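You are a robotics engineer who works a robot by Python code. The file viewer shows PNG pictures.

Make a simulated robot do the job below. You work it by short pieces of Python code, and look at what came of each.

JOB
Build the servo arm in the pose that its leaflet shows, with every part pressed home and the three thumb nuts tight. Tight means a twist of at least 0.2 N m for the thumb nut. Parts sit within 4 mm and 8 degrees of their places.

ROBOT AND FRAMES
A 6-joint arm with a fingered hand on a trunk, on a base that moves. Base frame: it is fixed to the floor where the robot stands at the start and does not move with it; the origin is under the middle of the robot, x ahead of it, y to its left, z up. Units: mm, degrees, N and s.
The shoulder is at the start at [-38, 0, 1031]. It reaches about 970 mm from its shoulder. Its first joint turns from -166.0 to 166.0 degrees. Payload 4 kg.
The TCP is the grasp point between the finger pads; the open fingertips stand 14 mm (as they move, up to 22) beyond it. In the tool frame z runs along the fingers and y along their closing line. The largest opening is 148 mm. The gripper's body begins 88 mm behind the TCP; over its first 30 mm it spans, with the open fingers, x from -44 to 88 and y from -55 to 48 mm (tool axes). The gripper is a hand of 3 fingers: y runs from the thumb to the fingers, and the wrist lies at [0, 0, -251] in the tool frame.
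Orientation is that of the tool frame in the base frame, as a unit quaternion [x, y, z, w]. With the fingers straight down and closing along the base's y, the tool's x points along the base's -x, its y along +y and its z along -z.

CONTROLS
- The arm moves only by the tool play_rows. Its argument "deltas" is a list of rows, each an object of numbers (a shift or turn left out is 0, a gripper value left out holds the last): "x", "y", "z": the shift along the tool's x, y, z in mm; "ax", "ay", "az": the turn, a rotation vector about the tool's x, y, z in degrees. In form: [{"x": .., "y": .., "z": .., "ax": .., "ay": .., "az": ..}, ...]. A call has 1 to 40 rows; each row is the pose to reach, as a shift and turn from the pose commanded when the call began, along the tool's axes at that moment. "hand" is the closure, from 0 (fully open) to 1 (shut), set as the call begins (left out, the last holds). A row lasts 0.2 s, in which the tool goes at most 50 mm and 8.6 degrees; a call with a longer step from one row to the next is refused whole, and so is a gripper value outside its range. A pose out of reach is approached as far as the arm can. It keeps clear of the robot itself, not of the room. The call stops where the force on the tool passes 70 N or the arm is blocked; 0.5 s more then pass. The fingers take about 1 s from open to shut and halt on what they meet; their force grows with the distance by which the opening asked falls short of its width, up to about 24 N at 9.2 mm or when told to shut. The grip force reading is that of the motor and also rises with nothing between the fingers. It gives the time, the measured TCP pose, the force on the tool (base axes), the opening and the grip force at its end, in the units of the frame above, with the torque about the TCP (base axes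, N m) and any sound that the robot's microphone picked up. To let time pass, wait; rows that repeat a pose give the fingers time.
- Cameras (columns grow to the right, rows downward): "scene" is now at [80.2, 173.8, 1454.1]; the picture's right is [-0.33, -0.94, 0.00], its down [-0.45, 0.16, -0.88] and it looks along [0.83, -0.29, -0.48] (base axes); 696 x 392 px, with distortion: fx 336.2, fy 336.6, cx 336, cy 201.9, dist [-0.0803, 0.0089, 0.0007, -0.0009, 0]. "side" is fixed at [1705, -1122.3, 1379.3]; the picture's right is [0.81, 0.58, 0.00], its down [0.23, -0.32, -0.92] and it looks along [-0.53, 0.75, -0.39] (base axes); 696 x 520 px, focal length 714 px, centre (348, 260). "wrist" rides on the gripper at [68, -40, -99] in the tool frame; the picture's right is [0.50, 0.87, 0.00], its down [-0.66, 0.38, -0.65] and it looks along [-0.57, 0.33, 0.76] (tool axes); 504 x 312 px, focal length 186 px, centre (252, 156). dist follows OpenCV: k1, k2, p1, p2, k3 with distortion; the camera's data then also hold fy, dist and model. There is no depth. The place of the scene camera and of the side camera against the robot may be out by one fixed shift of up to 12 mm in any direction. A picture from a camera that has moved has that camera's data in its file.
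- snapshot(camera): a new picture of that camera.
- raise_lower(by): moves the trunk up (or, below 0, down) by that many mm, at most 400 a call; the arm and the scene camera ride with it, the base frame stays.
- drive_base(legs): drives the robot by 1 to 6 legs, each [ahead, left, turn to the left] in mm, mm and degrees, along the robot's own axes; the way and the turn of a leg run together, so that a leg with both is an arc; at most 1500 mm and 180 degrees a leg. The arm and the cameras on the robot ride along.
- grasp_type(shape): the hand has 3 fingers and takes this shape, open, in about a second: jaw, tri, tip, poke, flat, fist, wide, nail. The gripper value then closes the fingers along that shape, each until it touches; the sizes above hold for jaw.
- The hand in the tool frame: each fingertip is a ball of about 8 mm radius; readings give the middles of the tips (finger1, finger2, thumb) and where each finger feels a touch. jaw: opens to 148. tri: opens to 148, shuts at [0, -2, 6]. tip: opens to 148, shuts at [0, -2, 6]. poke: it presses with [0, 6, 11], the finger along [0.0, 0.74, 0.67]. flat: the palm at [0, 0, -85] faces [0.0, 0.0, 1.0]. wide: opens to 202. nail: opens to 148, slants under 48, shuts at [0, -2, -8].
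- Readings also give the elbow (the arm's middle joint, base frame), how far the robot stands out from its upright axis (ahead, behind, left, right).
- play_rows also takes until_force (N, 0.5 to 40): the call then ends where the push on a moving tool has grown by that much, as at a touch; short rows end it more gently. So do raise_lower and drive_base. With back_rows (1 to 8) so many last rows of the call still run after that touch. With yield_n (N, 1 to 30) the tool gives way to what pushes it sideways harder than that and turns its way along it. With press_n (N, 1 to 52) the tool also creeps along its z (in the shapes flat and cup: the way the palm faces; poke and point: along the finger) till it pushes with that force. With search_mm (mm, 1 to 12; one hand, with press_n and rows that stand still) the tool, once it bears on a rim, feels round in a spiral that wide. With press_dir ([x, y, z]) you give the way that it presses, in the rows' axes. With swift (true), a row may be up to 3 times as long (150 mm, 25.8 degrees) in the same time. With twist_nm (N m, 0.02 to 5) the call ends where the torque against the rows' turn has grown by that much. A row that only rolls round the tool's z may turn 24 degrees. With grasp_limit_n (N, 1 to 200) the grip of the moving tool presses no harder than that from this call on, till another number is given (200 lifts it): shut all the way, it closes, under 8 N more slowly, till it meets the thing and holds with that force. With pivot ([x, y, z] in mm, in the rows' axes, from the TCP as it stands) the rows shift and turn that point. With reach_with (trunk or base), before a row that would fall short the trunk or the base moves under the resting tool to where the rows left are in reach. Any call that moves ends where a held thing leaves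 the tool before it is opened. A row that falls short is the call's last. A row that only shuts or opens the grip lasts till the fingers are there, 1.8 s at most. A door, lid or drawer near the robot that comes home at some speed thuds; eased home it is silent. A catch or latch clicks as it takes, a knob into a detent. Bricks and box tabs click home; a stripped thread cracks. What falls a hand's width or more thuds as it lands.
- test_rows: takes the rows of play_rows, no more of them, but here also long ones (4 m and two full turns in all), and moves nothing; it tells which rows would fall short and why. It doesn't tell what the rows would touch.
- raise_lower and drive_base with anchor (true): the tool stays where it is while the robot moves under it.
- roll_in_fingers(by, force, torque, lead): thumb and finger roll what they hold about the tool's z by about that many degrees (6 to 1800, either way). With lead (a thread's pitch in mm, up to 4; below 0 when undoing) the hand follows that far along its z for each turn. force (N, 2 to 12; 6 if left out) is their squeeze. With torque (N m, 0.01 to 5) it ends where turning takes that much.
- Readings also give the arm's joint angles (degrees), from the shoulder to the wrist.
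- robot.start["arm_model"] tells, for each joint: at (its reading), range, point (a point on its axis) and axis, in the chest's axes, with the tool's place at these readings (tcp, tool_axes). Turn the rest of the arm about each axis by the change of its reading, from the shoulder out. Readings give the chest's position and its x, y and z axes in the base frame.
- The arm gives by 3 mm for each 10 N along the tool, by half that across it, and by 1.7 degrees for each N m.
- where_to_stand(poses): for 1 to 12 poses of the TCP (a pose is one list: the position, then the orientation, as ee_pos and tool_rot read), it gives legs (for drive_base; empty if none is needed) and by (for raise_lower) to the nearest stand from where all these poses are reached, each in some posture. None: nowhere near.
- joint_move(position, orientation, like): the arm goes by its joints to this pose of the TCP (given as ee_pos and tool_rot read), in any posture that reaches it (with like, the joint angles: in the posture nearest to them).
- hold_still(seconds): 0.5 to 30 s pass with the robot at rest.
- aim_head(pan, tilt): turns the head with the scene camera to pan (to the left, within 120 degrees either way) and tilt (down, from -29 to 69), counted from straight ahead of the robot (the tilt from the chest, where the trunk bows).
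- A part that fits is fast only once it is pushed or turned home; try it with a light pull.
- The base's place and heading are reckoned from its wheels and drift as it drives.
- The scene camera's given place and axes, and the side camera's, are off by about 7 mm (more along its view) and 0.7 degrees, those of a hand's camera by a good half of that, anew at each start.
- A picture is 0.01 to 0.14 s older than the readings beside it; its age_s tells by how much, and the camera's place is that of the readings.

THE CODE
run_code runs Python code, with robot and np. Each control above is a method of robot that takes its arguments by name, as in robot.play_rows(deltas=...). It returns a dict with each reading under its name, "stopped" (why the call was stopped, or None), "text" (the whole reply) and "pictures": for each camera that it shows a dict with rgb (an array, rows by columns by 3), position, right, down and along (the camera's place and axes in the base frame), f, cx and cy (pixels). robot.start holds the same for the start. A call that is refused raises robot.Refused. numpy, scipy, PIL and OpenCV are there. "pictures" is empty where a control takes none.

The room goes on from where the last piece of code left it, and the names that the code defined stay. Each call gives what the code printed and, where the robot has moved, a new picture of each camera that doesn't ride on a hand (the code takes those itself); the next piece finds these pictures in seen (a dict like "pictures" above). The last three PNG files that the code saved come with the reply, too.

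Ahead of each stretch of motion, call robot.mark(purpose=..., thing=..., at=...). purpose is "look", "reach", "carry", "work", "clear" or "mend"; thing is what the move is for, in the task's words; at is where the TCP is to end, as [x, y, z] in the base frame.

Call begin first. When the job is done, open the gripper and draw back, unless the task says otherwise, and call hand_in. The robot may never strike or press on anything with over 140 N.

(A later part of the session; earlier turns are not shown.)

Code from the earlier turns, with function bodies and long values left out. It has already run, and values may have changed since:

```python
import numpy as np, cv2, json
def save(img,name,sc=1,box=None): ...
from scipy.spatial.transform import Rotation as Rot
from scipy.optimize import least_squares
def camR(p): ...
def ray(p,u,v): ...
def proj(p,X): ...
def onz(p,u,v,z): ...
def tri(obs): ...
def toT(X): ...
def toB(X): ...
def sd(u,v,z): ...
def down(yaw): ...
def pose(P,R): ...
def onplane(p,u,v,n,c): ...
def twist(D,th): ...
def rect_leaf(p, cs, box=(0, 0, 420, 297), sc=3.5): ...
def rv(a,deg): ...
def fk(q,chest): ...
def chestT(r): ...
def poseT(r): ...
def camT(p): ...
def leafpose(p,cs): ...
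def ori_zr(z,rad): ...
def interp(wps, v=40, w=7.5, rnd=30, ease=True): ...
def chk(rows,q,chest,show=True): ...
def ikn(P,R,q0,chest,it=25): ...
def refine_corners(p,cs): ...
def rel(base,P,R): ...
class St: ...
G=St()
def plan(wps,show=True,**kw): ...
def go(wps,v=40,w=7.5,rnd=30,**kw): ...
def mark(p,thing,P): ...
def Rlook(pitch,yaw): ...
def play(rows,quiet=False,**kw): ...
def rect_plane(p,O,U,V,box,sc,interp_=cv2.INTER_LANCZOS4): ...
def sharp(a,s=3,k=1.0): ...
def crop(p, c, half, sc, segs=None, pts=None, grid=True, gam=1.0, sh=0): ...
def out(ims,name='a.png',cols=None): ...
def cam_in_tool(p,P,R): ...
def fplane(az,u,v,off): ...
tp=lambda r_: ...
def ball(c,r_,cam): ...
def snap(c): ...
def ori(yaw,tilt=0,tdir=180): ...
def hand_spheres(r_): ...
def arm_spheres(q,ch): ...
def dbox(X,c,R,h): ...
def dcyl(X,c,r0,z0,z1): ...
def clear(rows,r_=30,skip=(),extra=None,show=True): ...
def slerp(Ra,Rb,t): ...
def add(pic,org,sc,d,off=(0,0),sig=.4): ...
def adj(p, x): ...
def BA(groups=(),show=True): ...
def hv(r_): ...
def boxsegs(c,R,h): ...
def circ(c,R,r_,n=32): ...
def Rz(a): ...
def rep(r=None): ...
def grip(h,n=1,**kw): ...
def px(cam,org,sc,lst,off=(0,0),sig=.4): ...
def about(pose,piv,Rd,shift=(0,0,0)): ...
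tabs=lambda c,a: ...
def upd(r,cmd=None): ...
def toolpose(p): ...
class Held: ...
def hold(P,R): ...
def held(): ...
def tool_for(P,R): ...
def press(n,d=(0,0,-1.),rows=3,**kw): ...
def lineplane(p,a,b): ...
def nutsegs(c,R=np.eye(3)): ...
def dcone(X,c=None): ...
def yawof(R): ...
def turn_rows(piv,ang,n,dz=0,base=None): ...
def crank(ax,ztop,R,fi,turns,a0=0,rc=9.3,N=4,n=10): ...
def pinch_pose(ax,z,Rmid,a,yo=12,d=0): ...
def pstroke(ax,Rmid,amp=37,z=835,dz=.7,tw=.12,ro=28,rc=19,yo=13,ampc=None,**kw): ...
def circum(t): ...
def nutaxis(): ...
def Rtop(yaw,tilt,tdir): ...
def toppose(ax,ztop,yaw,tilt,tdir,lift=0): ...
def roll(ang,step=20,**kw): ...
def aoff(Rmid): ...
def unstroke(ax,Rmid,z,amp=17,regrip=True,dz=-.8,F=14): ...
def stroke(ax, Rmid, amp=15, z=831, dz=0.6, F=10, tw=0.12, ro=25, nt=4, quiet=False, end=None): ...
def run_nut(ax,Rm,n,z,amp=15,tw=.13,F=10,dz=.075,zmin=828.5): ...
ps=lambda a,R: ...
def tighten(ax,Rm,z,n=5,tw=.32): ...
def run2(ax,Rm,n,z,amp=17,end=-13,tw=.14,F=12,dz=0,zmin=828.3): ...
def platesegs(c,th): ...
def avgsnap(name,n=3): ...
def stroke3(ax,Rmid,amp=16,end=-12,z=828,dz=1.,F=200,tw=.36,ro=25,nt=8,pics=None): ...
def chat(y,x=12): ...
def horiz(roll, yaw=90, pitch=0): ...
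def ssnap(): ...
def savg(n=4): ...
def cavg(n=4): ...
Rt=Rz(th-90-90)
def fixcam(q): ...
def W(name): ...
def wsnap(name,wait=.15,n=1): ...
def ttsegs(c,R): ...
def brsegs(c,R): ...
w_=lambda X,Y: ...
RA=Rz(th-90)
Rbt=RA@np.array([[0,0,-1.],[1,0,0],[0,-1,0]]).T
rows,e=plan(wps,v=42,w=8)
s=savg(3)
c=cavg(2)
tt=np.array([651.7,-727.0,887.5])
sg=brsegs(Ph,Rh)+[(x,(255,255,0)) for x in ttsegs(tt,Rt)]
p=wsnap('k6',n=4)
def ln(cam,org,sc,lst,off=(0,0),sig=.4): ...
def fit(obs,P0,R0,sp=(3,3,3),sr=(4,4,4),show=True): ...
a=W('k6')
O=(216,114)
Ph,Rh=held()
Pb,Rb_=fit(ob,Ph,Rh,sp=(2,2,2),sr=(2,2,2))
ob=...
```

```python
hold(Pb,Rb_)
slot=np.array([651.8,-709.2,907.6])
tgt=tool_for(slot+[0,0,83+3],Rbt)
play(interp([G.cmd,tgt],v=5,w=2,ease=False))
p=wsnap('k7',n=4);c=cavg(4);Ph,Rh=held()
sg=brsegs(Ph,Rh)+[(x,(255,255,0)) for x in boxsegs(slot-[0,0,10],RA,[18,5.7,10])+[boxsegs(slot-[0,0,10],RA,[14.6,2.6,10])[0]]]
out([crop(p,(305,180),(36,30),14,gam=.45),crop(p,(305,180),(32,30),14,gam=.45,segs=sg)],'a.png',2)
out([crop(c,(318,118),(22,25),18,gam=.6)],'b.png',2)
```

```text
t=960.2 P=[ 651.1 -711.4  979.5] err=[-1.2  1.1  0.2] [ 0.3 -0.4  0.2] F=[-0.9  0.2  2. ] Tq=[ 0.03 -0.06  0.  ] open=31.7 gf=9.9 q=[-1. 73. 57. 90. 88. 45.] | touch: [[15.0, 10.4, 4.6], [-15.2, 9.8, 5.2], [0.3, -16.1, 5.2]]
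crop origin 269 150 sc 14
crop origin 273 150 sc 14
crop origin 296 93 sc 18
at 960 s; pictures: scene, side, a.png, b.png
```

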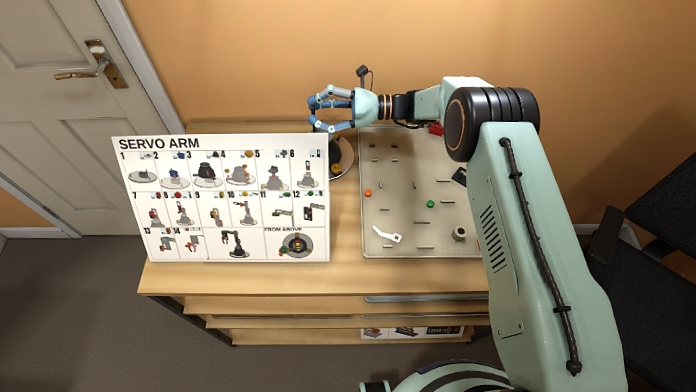

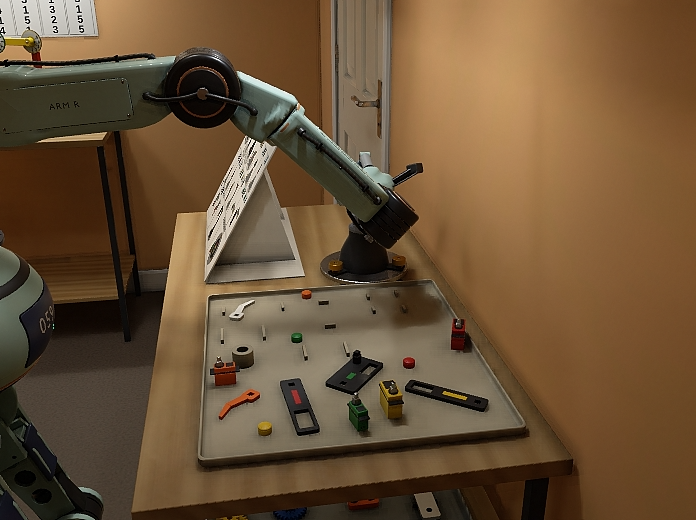

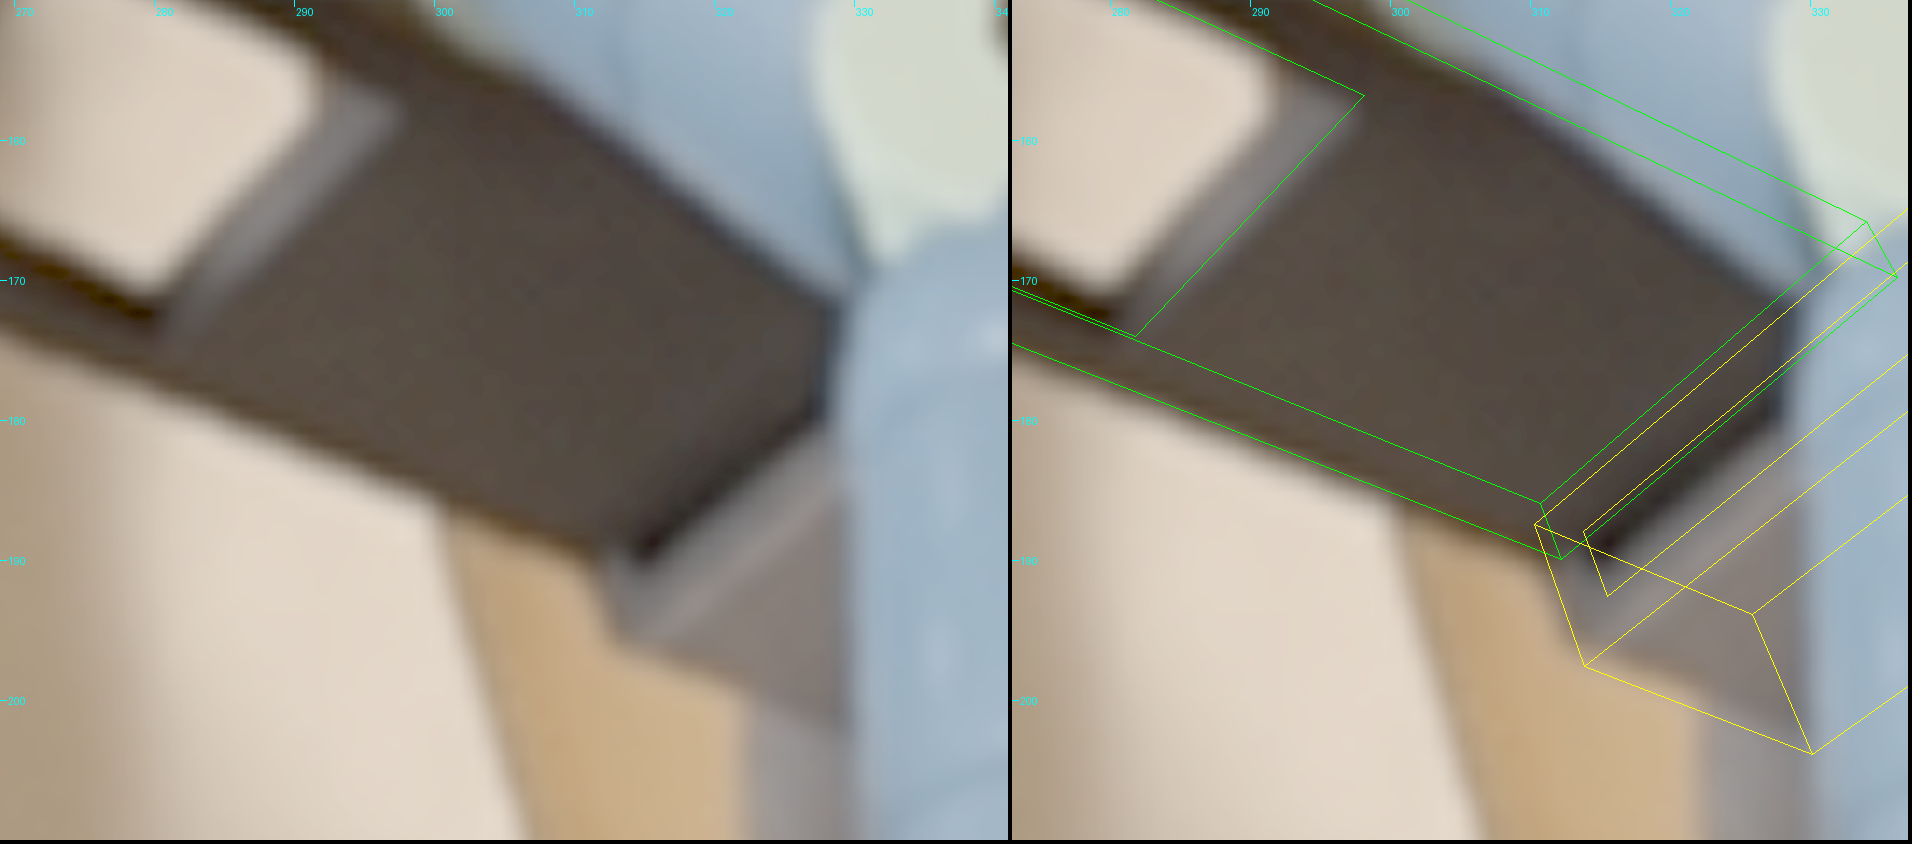

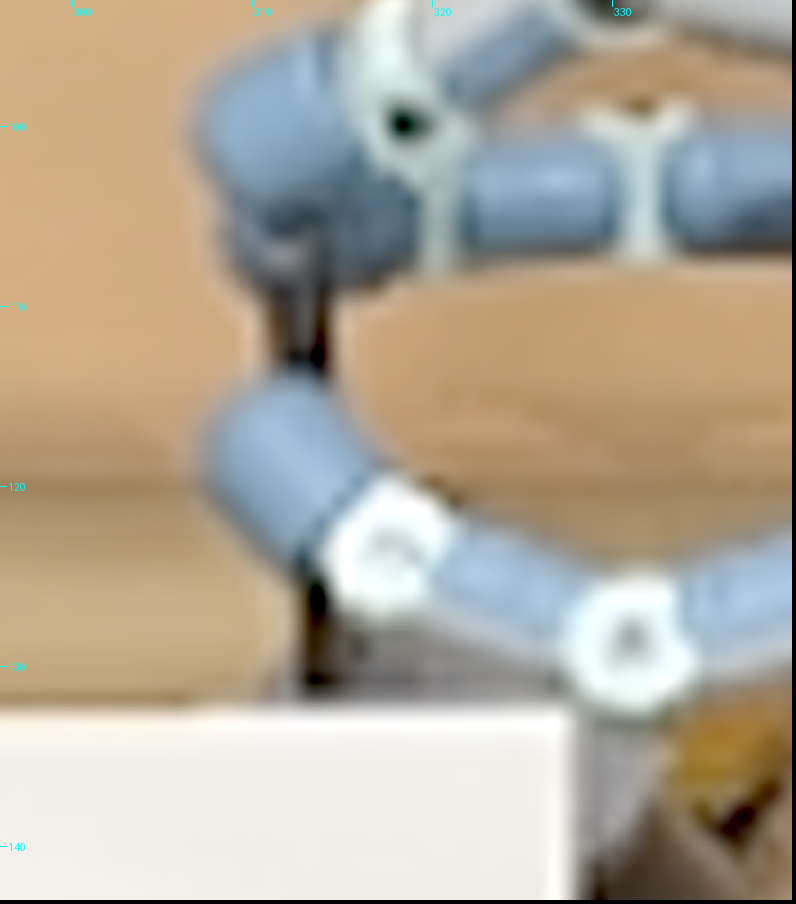

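```python
P0,R0=G.cmd
r=play([(P0-[0,0,1.5*k],R0) for k in range(1,9)],until_force=3)
print(held()[0]+held()[1]@[83,0,0],G.r['fingertips'])
p=wsnap('k8',n=4);Ph,Rh=held()
sg=brsegs(Ph,Rh)+[(x,(255,255,0)) for x in boxsegs(slot-[0,0,10],RA,[18,5.7,10])+[boxsegs(slot-[0,0,10],RA,[14.6,2.6,10])[0]]]
out([crop(p,(305,180),(36,30),14,gam=.45),crop(p,(280,160),(60,50),8,gam=.45,segs=sg)],'a.png',2)
```

```text
t=961.4 P=[ 651.4 -709.9  978.7] err=[0. 0. 0.] [0. 0. 0.] F=[0.3 0.1 2.8] Tq=[0.06 0.01 0.01] open=31.5 gf=10.4 q=[-1. 74. 56. 90. 88. 46.] | touch: [[15.3, 11.1, 4.5], [-15.6, 10.2, 5.0], [0.0, -16.7, 5.2]] | stopped in row 4: the force on the tool changed by as much as was asked; the commanded pose now lies on the row's line, as far along as the tool got
[ 651.24 -706.18  910.03] [[18.5, 10.5, 3.8], [-18.3, 9.8, 5.2], [0.0, -22.0, 4.7]]
crop origin 269 150 sc 14
crop origin 220 110 sc 8
at 961 s; pictures: scene, side, a.png
```

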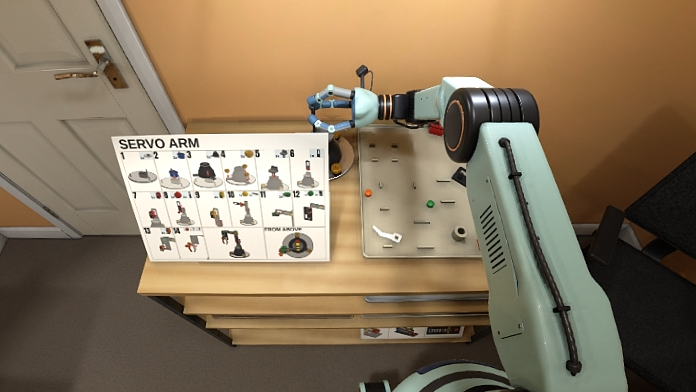

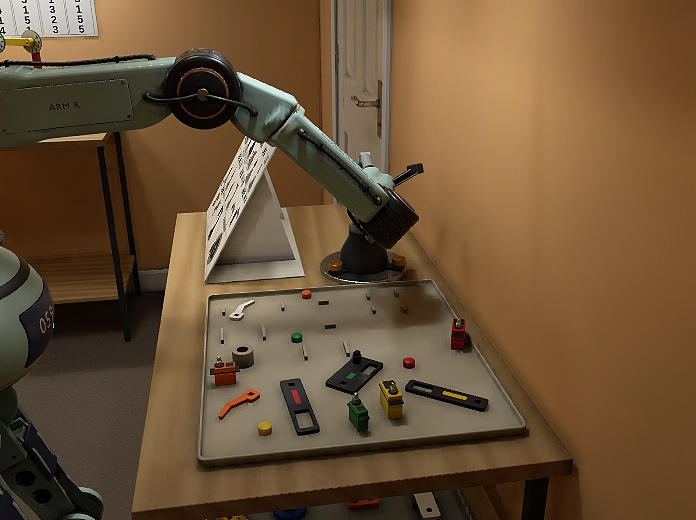

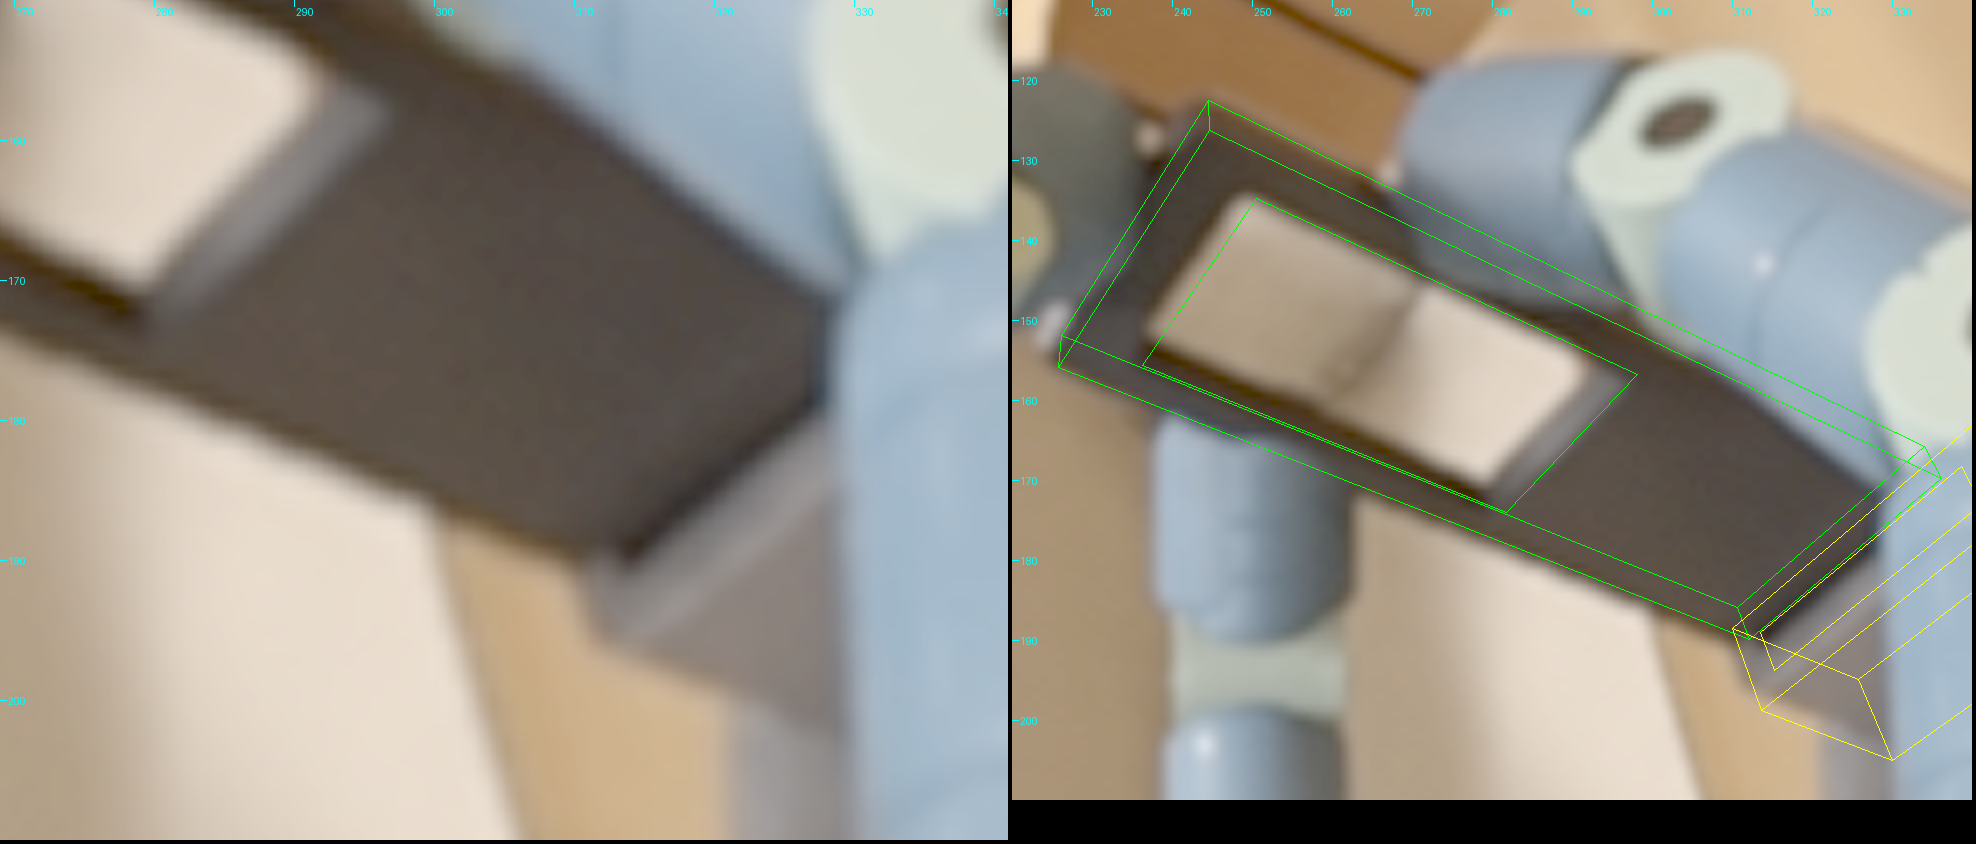

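```python
P0,R0=G.cmd;P1=P0+[2.9,-2.2,0]
play([(P0+[0,0,2.5],R0),(P1+[0,0,3],R0)],quiet=True)
r=play([(P1+[0,0,3-2*k],R0) for k in range(1,14)],until_force=3.5)
print(held()[0]+held()[1]@[83,0,0],G.r['fingertips'])
p=wsnap('k9',n=4);Ph,Rh=held()
sg=brsegs(Ph,Rh)+[(x,(255,255,0)) for x in boxsegs(slot-[0,0,10],RA,[18,5.7,10])+[boxsegs(slot-[0,0,10],RA,[14.6,2.6,10])[0]]]
out([crop(p,(305,180),(36,30),14,gam=.45),crop(p,(280,160),(60,50),8,gam=.45,segs=sg)],'a.png',2)
```

```text
t=963.4 P=[ 654.7 -712.9  980.3] err=[0. 0. 0.] [0. 0. 0.] F=[-0.3  0.3  1.2] Tq=[ 0.02 -0.04  0.01] open=30.2 gf=10.1 q=[-1. 74. 55. 90. 88. 46.] | touch: [[14.9, 9.8, 5.3], [-15.0, 9.6, 4.1], [-0.1, -16.3, 3.9]] | stopped in row 4: the force on the tool changed by as much as was asked; the commanded pose now lies on the row's line, as far along as the tool got
[ 654.41 -709.34  911.62] [[17.5, 10.5, 4.5], [-16.2, 9.7, 4.3], [0.5, -19.1, 4.0]]
crop origin 269 150 sc 14
crop origin 220 110 sc 8
at 963 s; pictures: scene, side, a.png
```

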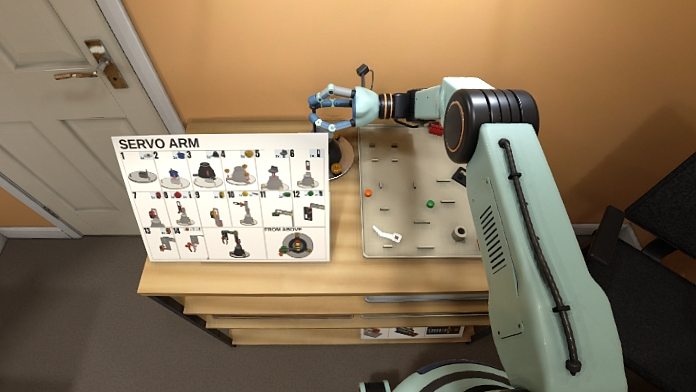

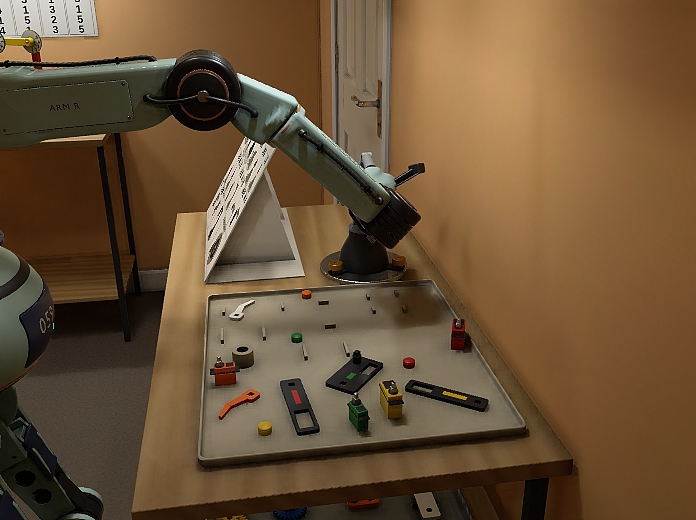

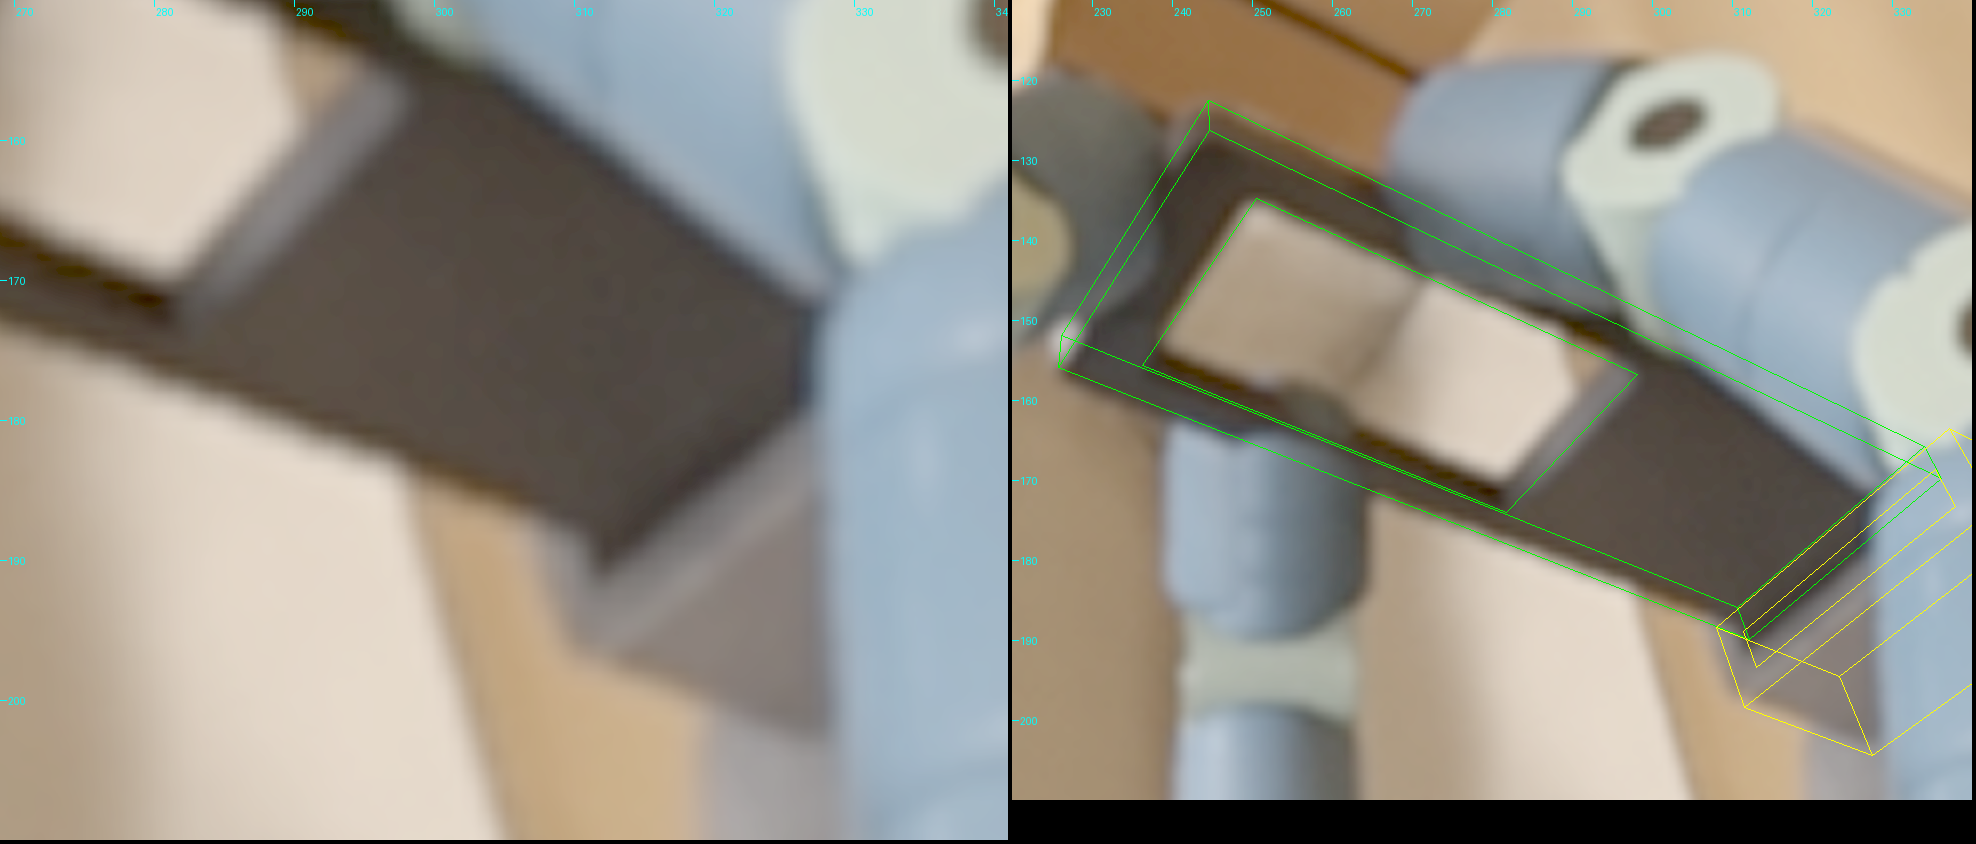

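```python
P0,R0=G.cmd;P1=P0+[-.2,-2.2,0]
play([(P0+[0,0,1.8],R0),(P1+[0,0,2],R0)],quiet=True,hand=1,grasp_limit_n=7)
r=play([(P1+[0,0,2-2*k],R0) for k in range(1,13)],until_force=3)
print(held()[0]+held()[1]@[83,0,0],G.r['fingertips'])
p=wsnap('k10',n=4);Ph,Rh=held()
sg=brsegs(Ph,Rh)+[(x,(255,255,0)) for x in boxsegs(slot-[0,0,10],RA,[18,5.7,10])+[boxsegs(slot-[0,0,10],RA,[14.6,2.6,10])[0]]]
out([crop(p,(305,180),(36,30),14,gam=.45),crop(p,(280,160),(60,50),8,gam=.45,segs=sg)],'a.png',2)
```

```text
t=967.4 P=[ 655.  -714.6  960.7] err=[0. 0. 0.] [0. 0. 0.] F=[-0.4 -0.3  1.5] Tq=[0.05 0.02 0.01] open=28.6 gf=7.7 q=[-0. 77. 53. 90. 88. 46.] | touch: [[15.2, 9.7, 5.2], [-15.3, 9.8, 3.5], [-0.7, -16.1, 5.1]] | stopped in row 12: the force on the tool changed by as much as was asked; the commanded pose now lies on the row's line, as far along as the tool got
[ 654.7  -710.98  892.03] [[16.5, 9.7, 4.8], [-17.2, 10.7, 4.4], [0.2, -19.5, 5.6]]
crop origin 269 150 sc 14
crop origin 220 110 sc 8
at 967 s; pictures: scene, side, a.png
```

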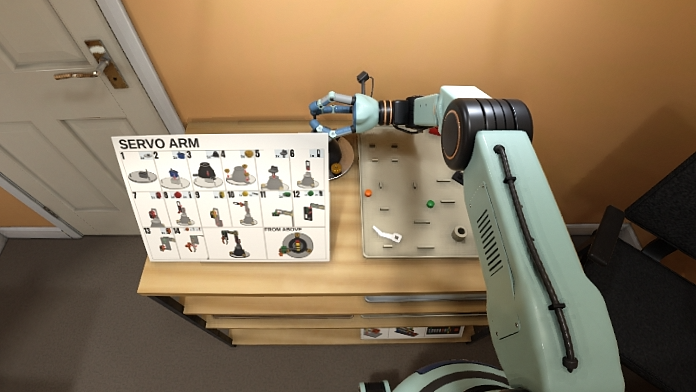

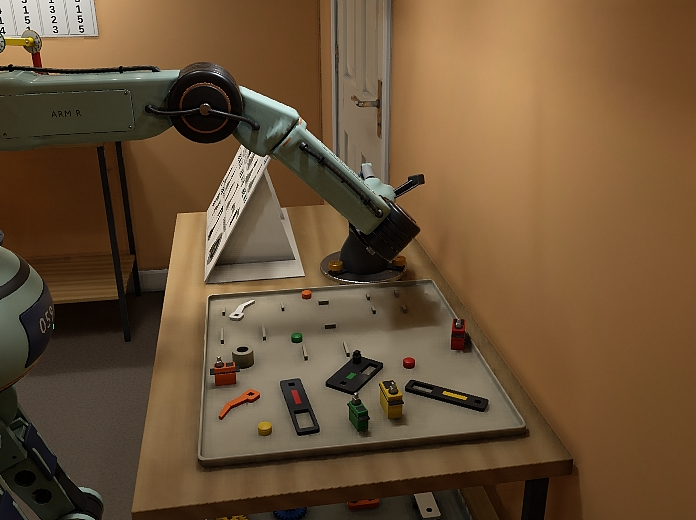

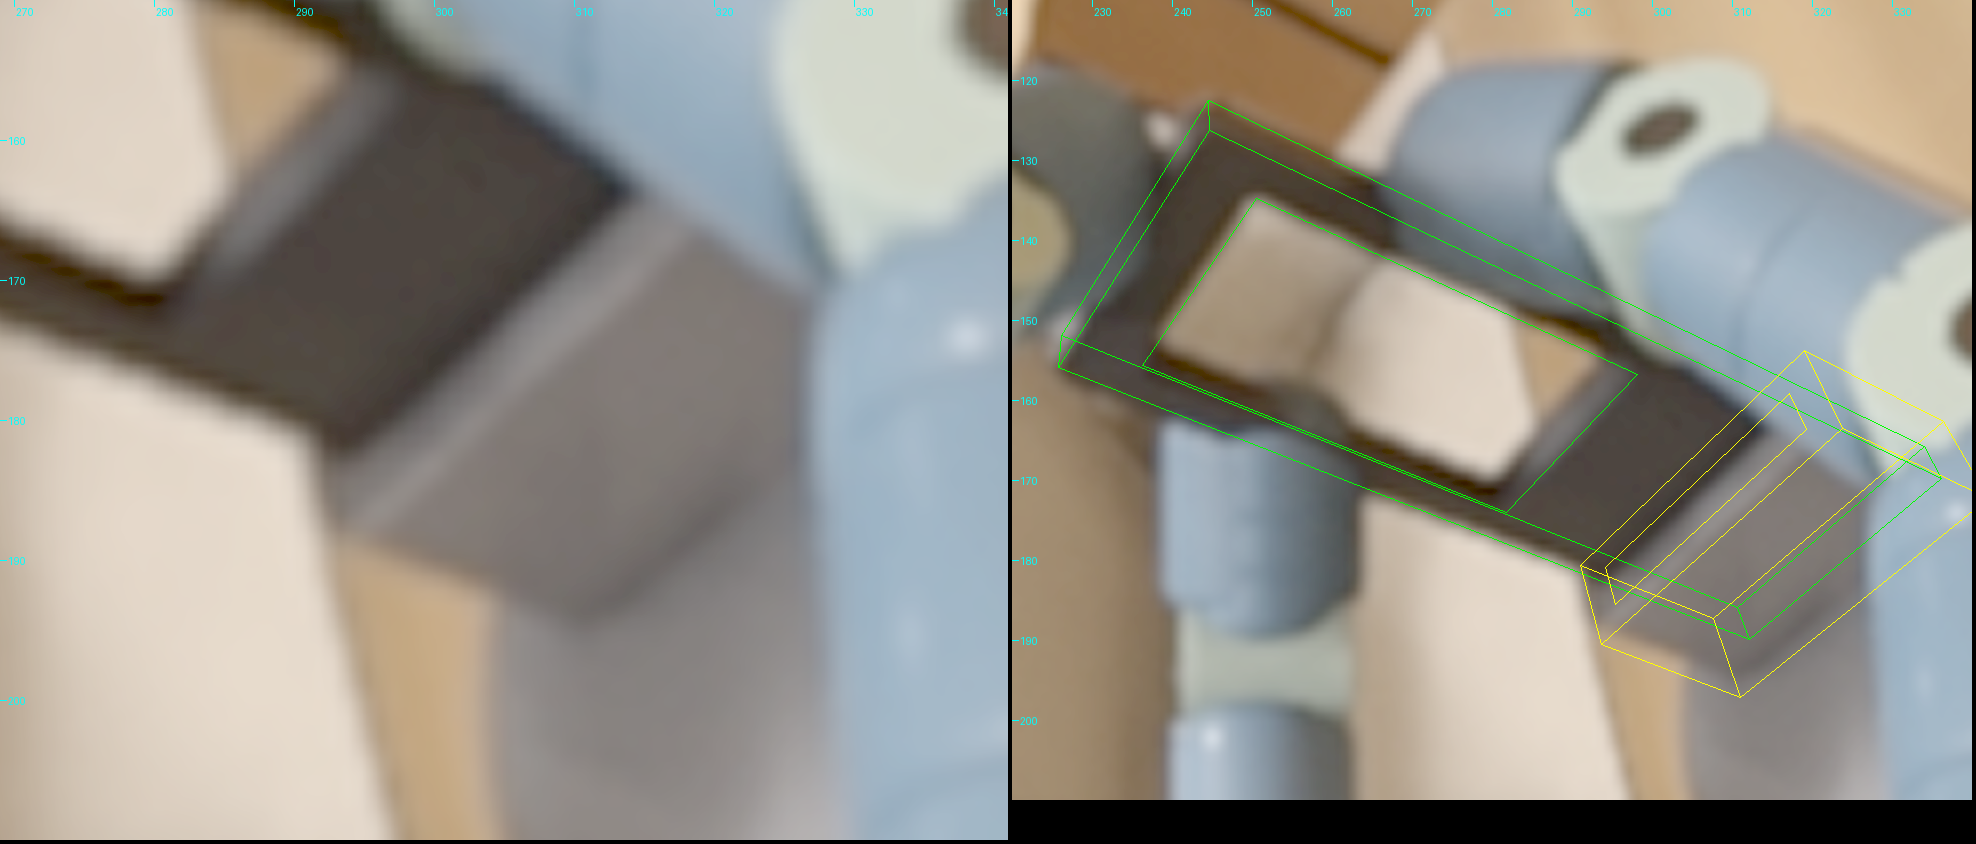

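```python
mark('work','bracket',G.P-[0,0,2])
for i,n in enumerate((3,5,7,10,14,18)):
    r=press(n,rows=3)
    if 'heard' in r['text'] or r['stopped']:break
print(r['fingertips'])
p=wsnap('k11',n=4);Ph,Rh=held()
sg=brsegs(Ph,Rh)
out([crop(p,(280,160),(60,50),8,gam=.45,segs=sg)],'a.png',2)
```

```text
t=968.2 P=[ 654.9 -714.4  960.4] err=[0. 0. 0.] [0. 0. 0.] F=[-0.3  1.1  2.9] Tq=[0.06 0.04 0.02] open=28.5 gf=6.9 q=[-0. 77. 53. 90. 88. 46.] | mean force: [-0.29, 0.3, 1.94] | touch: [[15.0, 9.7, 4.7], [-15.2, 10.2, 4.4], [0.1, -15.5, 5.4]]
t=969.0 P=[ 653.5 -714.5  959.7] err=[0. 0. 0.] [0. 0. 0.] F=[0.6 0.7 4.1] Tq=[0.08 0.03 0.01] open=28.5 gf=7.9 q=[-0. 77. 53. 90. 88. 46.] | mean force: [-0.61, 0.53, 3.86] | touch: [[15.2, 9.8, 4.7], [-15.4, 9.1, 3.6], [0.5, -17.2, 5.1]]
t=970.1 P=[ 653.6 -714.2  959.6] err=[0. 0. 0.] [0. 0. 0.] F=[ 0.9 -0.1  5.6] Tq=[ 0.01 -0.02 -0.01] open=27.8 gf=7.1 q=[-0. 77. 53. 90. 88. 46.] | mean force: [-0.06, 1.04, 5.17] | touch: [[14.0, 8.6, 5.3], [-14.2, 9.2, 5.0], [0.1, -18.3, 4.7]]
t=971.2 P=[ 653.6 -714.4  956.5] err=[0. 0. 0.] [0. 0. 0.] F=[0.8 0.6 8.4] Tq=[ 0.06 -0.    0.02] open=27.6 gf=7.1 q=[-0. 77. 52. 90. 88. 46.] | mean force: [-0.32, 1.08, 8.13] | touch: [[15.3, 8.1, 3.5], [-14.7, 8.7, 5.8], [0.4, -18.8, 4.8]]
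t=972.0 P=[ 654.9 -716.   957.1] err=[0. 0. 0.] [0. 0. 0.] F=[ 0.8  0.6 11.5] Tq=[0.07 0.01 0.04] open=28.1 gf=7.0 q=[-0. 78. 52. 90. 88. 46.] | mean force: [-0.16, 1.4, 10.77] | touch: [[15.0, 7.2, 5.1], [-15.2, 6.8, 5.1], [-0.8, -20.9, 5.0]]
t=973.0 P=[ 653.7 -714.4  954.9] err=[0. 0. 0.] [0. 0. 0.] F=[ 1.3  1.1 14.4] Tq=[ 0.05 -0.01  0.03] open=28.6 gf=7.3 q=[-0. 78. 52. 90. 88. 46.] | mean force: [-0.24, 1.19, 13.49] | touch: [[14.9, 6.7, 5.6], [-15.4, 6.6, 4.6], [0.2, -21.3, 5.0]]
[[16.7, 7.2, 4.8], [-18.4, 7.3, 4.2], [0.0, -24.6, 5.6]]
crop origin 220 110 sc 8
at 973 s; pictures: scene, side, a.png
```

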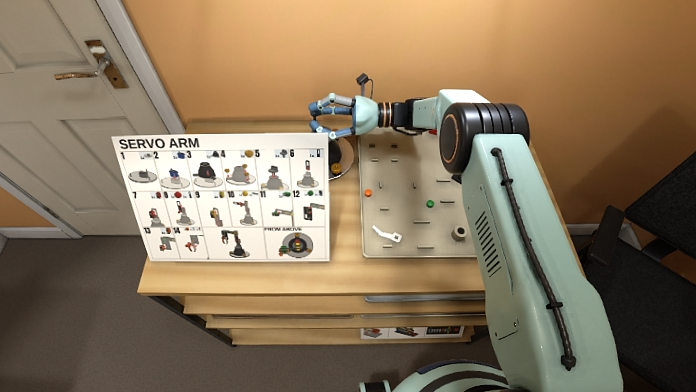

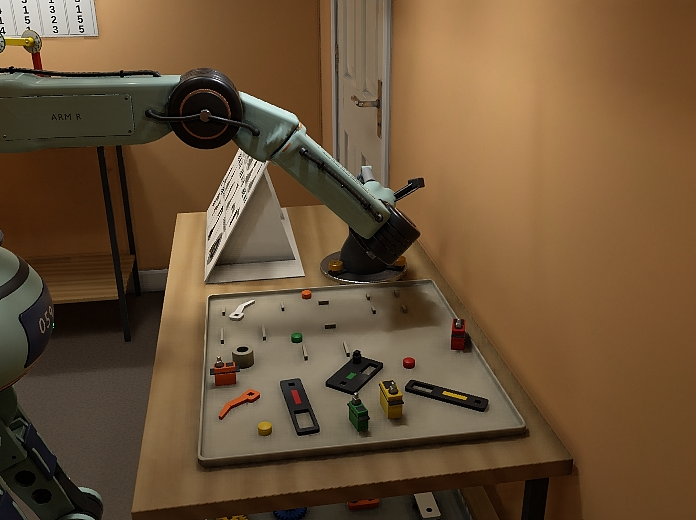

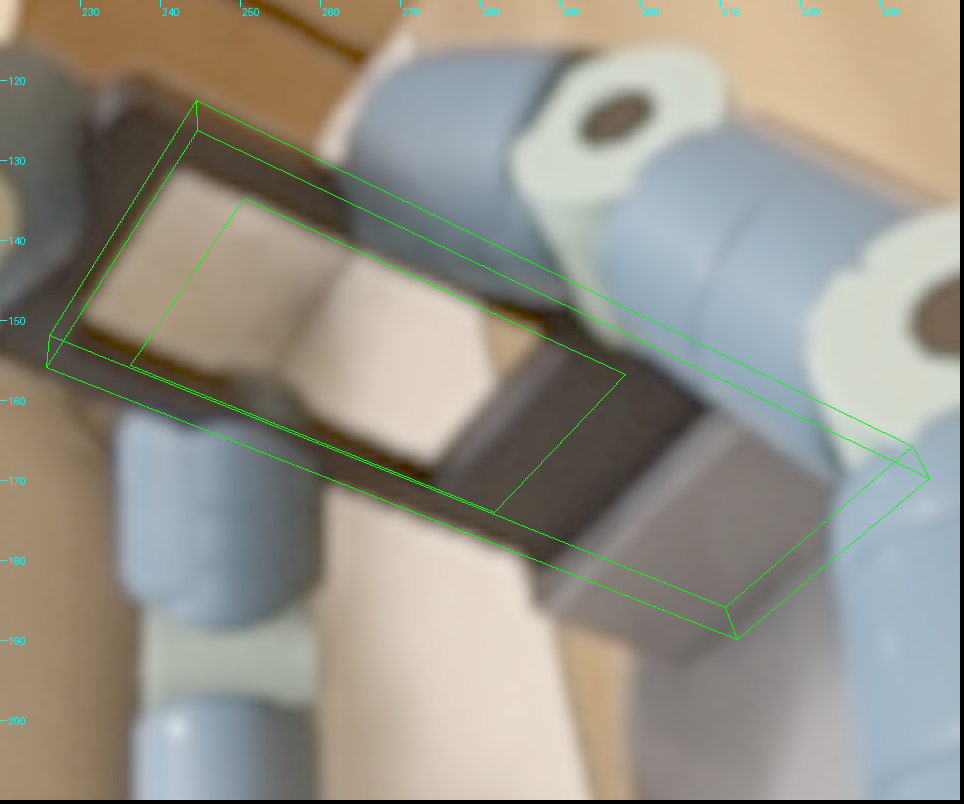

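```python
for i,n in enumerate((21,25,30)):
    r=press(n,rows=4)
    if 'heard' in r['text'] or r['stopped']:break
print(r['fingertips'])
p=wsnap('k12',n=4);Ph,Rh=held()
out([crop(W('k11'),(270,160),(60,50),8,gam=.45),crop(p,(270,160),(60,50),8,gam=.45)],'a.png',2)
```

```text
t=974.1 P=[ 654.1 -714.9  950.4] err=[0. 0. 0.] [0. 0. 0.] F=[ 0.1  0.8 17. ] Tq=[ 0.1  -0.04  0.01] open=30.6 gf=6.7 q=[-0. 79. 51. 90. 88. 46.] | mean force: [-0.5, 1.26, 15.97] | touch: [[15.6, 6.9, 4.2], [-14.3, 6.8, 5.4], [-0.1, -24.8, 5.2]]
t=975.2 P=[ 654.4 -714.1  946.7] err=[0. 0. 0.] [0. 0. 0.] F=[ 0.4  0.8 19.6] Tq=[0.1  0.01 0.03] open=30.3 gf=7.5 q=[-0. 79. 50. 90. 88. 46.] | mean force: [-0.75, 0.82, 18.23] | touch: [[15.3, 4.9, 3.5], [-15.0, 4.4, 4.1], [-0.8, -29.8, 5.1]]
t=976.3 P=[ 654.5 -714.9  942. ] err=[0. 0. 0.] [0. 0. 0.] F=[ 0.5  1.5 24.6] Tq=[0.15 0.01 0.01] open=31.1 gf=7.3 q=[-0. 80. 49. 90. 88. 46.] | mean force: [-0.78, 0.99, 23.29] | touch: [[14.6, 4.8, 4.3], [-14.7, 4.5, 4.5], [0.0, -33.2, 5.6]]
[[18.3, 4.2, 4.0], [-17.9, 4.0, 4.0], [0.0, -35.3, 9.3]]
crop origin 210 110 sc 8
crop origin 210 110 sc 8
at 976 s; pictures: scene, side, a.png
```

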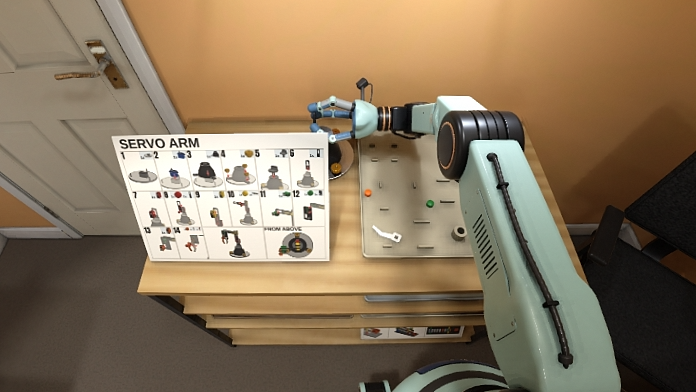

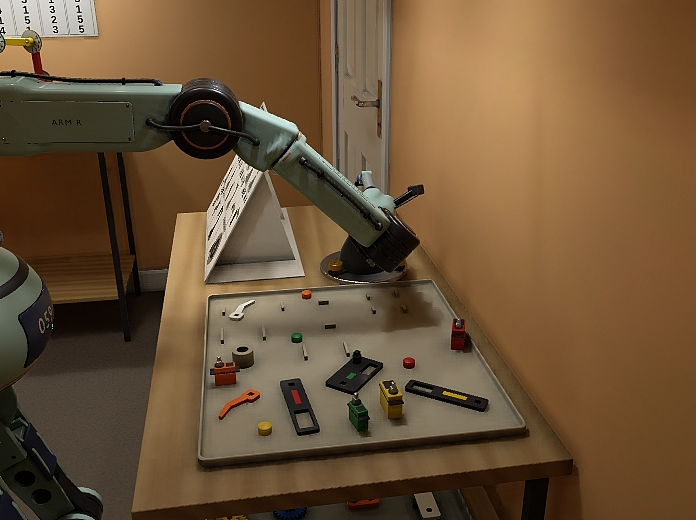

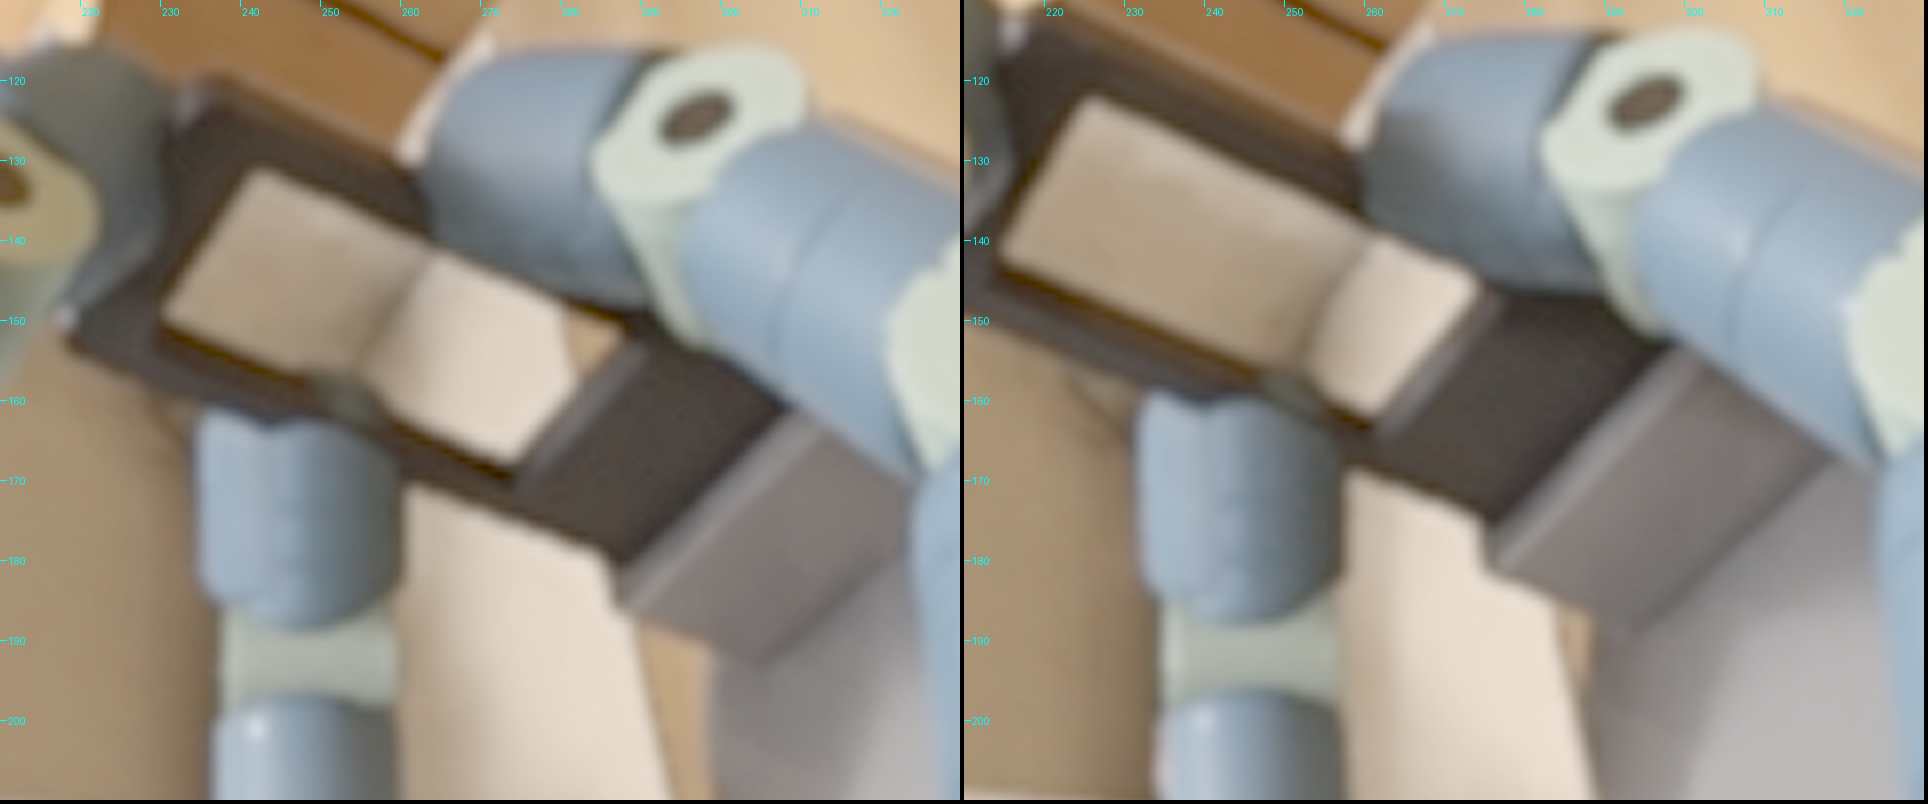

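```python
for dz in (7,4,3,3,3,3):
    P0,R0=G.cmd
    r=play([(P0+[0,0,dz/2],R0),(P0+[0,0,dz],R0)]);G.cmd=(P0+[0,0,dz],R0);print(r['fingertips'])
    if G.F[2]<-3:break
p=wsnap('k13',n=4)
out([crop(W('k12'),(270,160),(60,50),8,gam=.45),crop(p,(270,160),(60,50),8,gam=.45)],'a.png',2)
```

```text
t=977.0 P=[ 653.9 -715.   944. ] err=[-0.6 -0.1 -5. ] [-0.2  0.3 -0. ] F=[-0.7  0.6 14.1] Tq=[0.08 0.01 0.04] open=30.9 gf=7.1 q=[-0. 79. 50. 90. 88. 46.] | touch: [[15.2, 4.7, 4.1], [-15.2, 5.2, 4.3], [0.2, -31.6, 5.6]]
[[17.7, 4.0, 3.9], [-18.9, 5.7, 3.7], [0.7, -32.7, 9.0]]
t=977.7 P=[ 653.  -715.   946.5] err=[-1.6 -0.1 -6.5] [-0.4  0.3 -0. ] F=[0.1 1.3 9. ] Tq=[-0.   -0.03 -0.01] open=30.4 gf=7.1 q=[-0. 79. 51. 90. 88. 46.] | touch: [[14.8, 7.2, 3.7], [-14.9, 6.9, 4.2], [-0.1, -30.1, 4.8]]
[[18.0, 7.1, 3.5], [-18.7, 6.9, 3.2], [0.5, -29.5, 7.9]]
t=978.4 P=[ 653.8 -715.3  947.6] err=[-0.7 -0.4 -8.4] [-0.4  0.4 -0.1] F=[0.3 0.4 6.3] Tq=[-0.01  0.02  0.01] open=30.4 gf=7.0 q=[-0. 79. 51. 90. 88. 46.] | touch: [[15.0, 7.4, 4.3], [-14.9, 8.1, 4.7], [-0.1, -27.9, 4.3]]
[[18.1, 8.0, 3.0], [-17.6, 8.0, 3.6], [-0.3, -28.6, 8.2]]
t=979.0 P=[ 654.7 -714.7  949.7] err=[ 0.1  0.1 -9.3] [-0.7  0.5 -0. ] F=[-0.4  0.5  3.6] Tq=[-0.04  0.01  0.03] open=30.2 gf=7.0 q=[-0. 78. 52. 90. 88. 46.] | touch: [[14.7, 8.4, 3.8], [-14.6, 8.6, 4.9], [-0.4, -26.6, 4.5]]
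[[18.6, 8.3, 3.8], [-18.2, 8.5, 5.1], [0.0, -28.1, 6.8]]
t=979.7 P=[ 654.4 -715.   951.9] err=[ -0.1  -0.1 -10.1] [-0.8  0.6  0.1] F=[0.1 0.3 0.2] Tq=[-0.06 -0.04  0.03] open=28.8 gf=7.4 q=[-0. 78. 52. 90. 88. 46.] | touch: [[15.4, 9.4, 3.5], [-14.8, 10.0, 5.3], [-0.6, -24.5, 4.8]]
[[18.6, 8.3, 3.8], [-18.7, 10.0, 4.7], [0.4, -25.7, 6.7]]
t=980.2 P=[ 653.5 -714.4  955.3] err=[-1.1  0.5 -9.7] [-0.8  0.6  0.1] F=[-0.1 -0.1 -1.8] Tq=[-0.11  0.04  0.04] open=29.6 gf=7.3 q=[-0. 77. 52. 90. 88. 46.] | touch: [[15.3, 9.7, 3.6], [-14.8, 9.9, 5.3], [-0.1, -23.1, 5.0]]
[[16.7, 9.8, 4.0], [-18.7, 10.0, 4.7], [-0.1, -24.8, 6.9]]
crop origin 210 110 sc 8
crop origin 210 110 sc 8
at 980 s; pictures: scene, side, a.png
```

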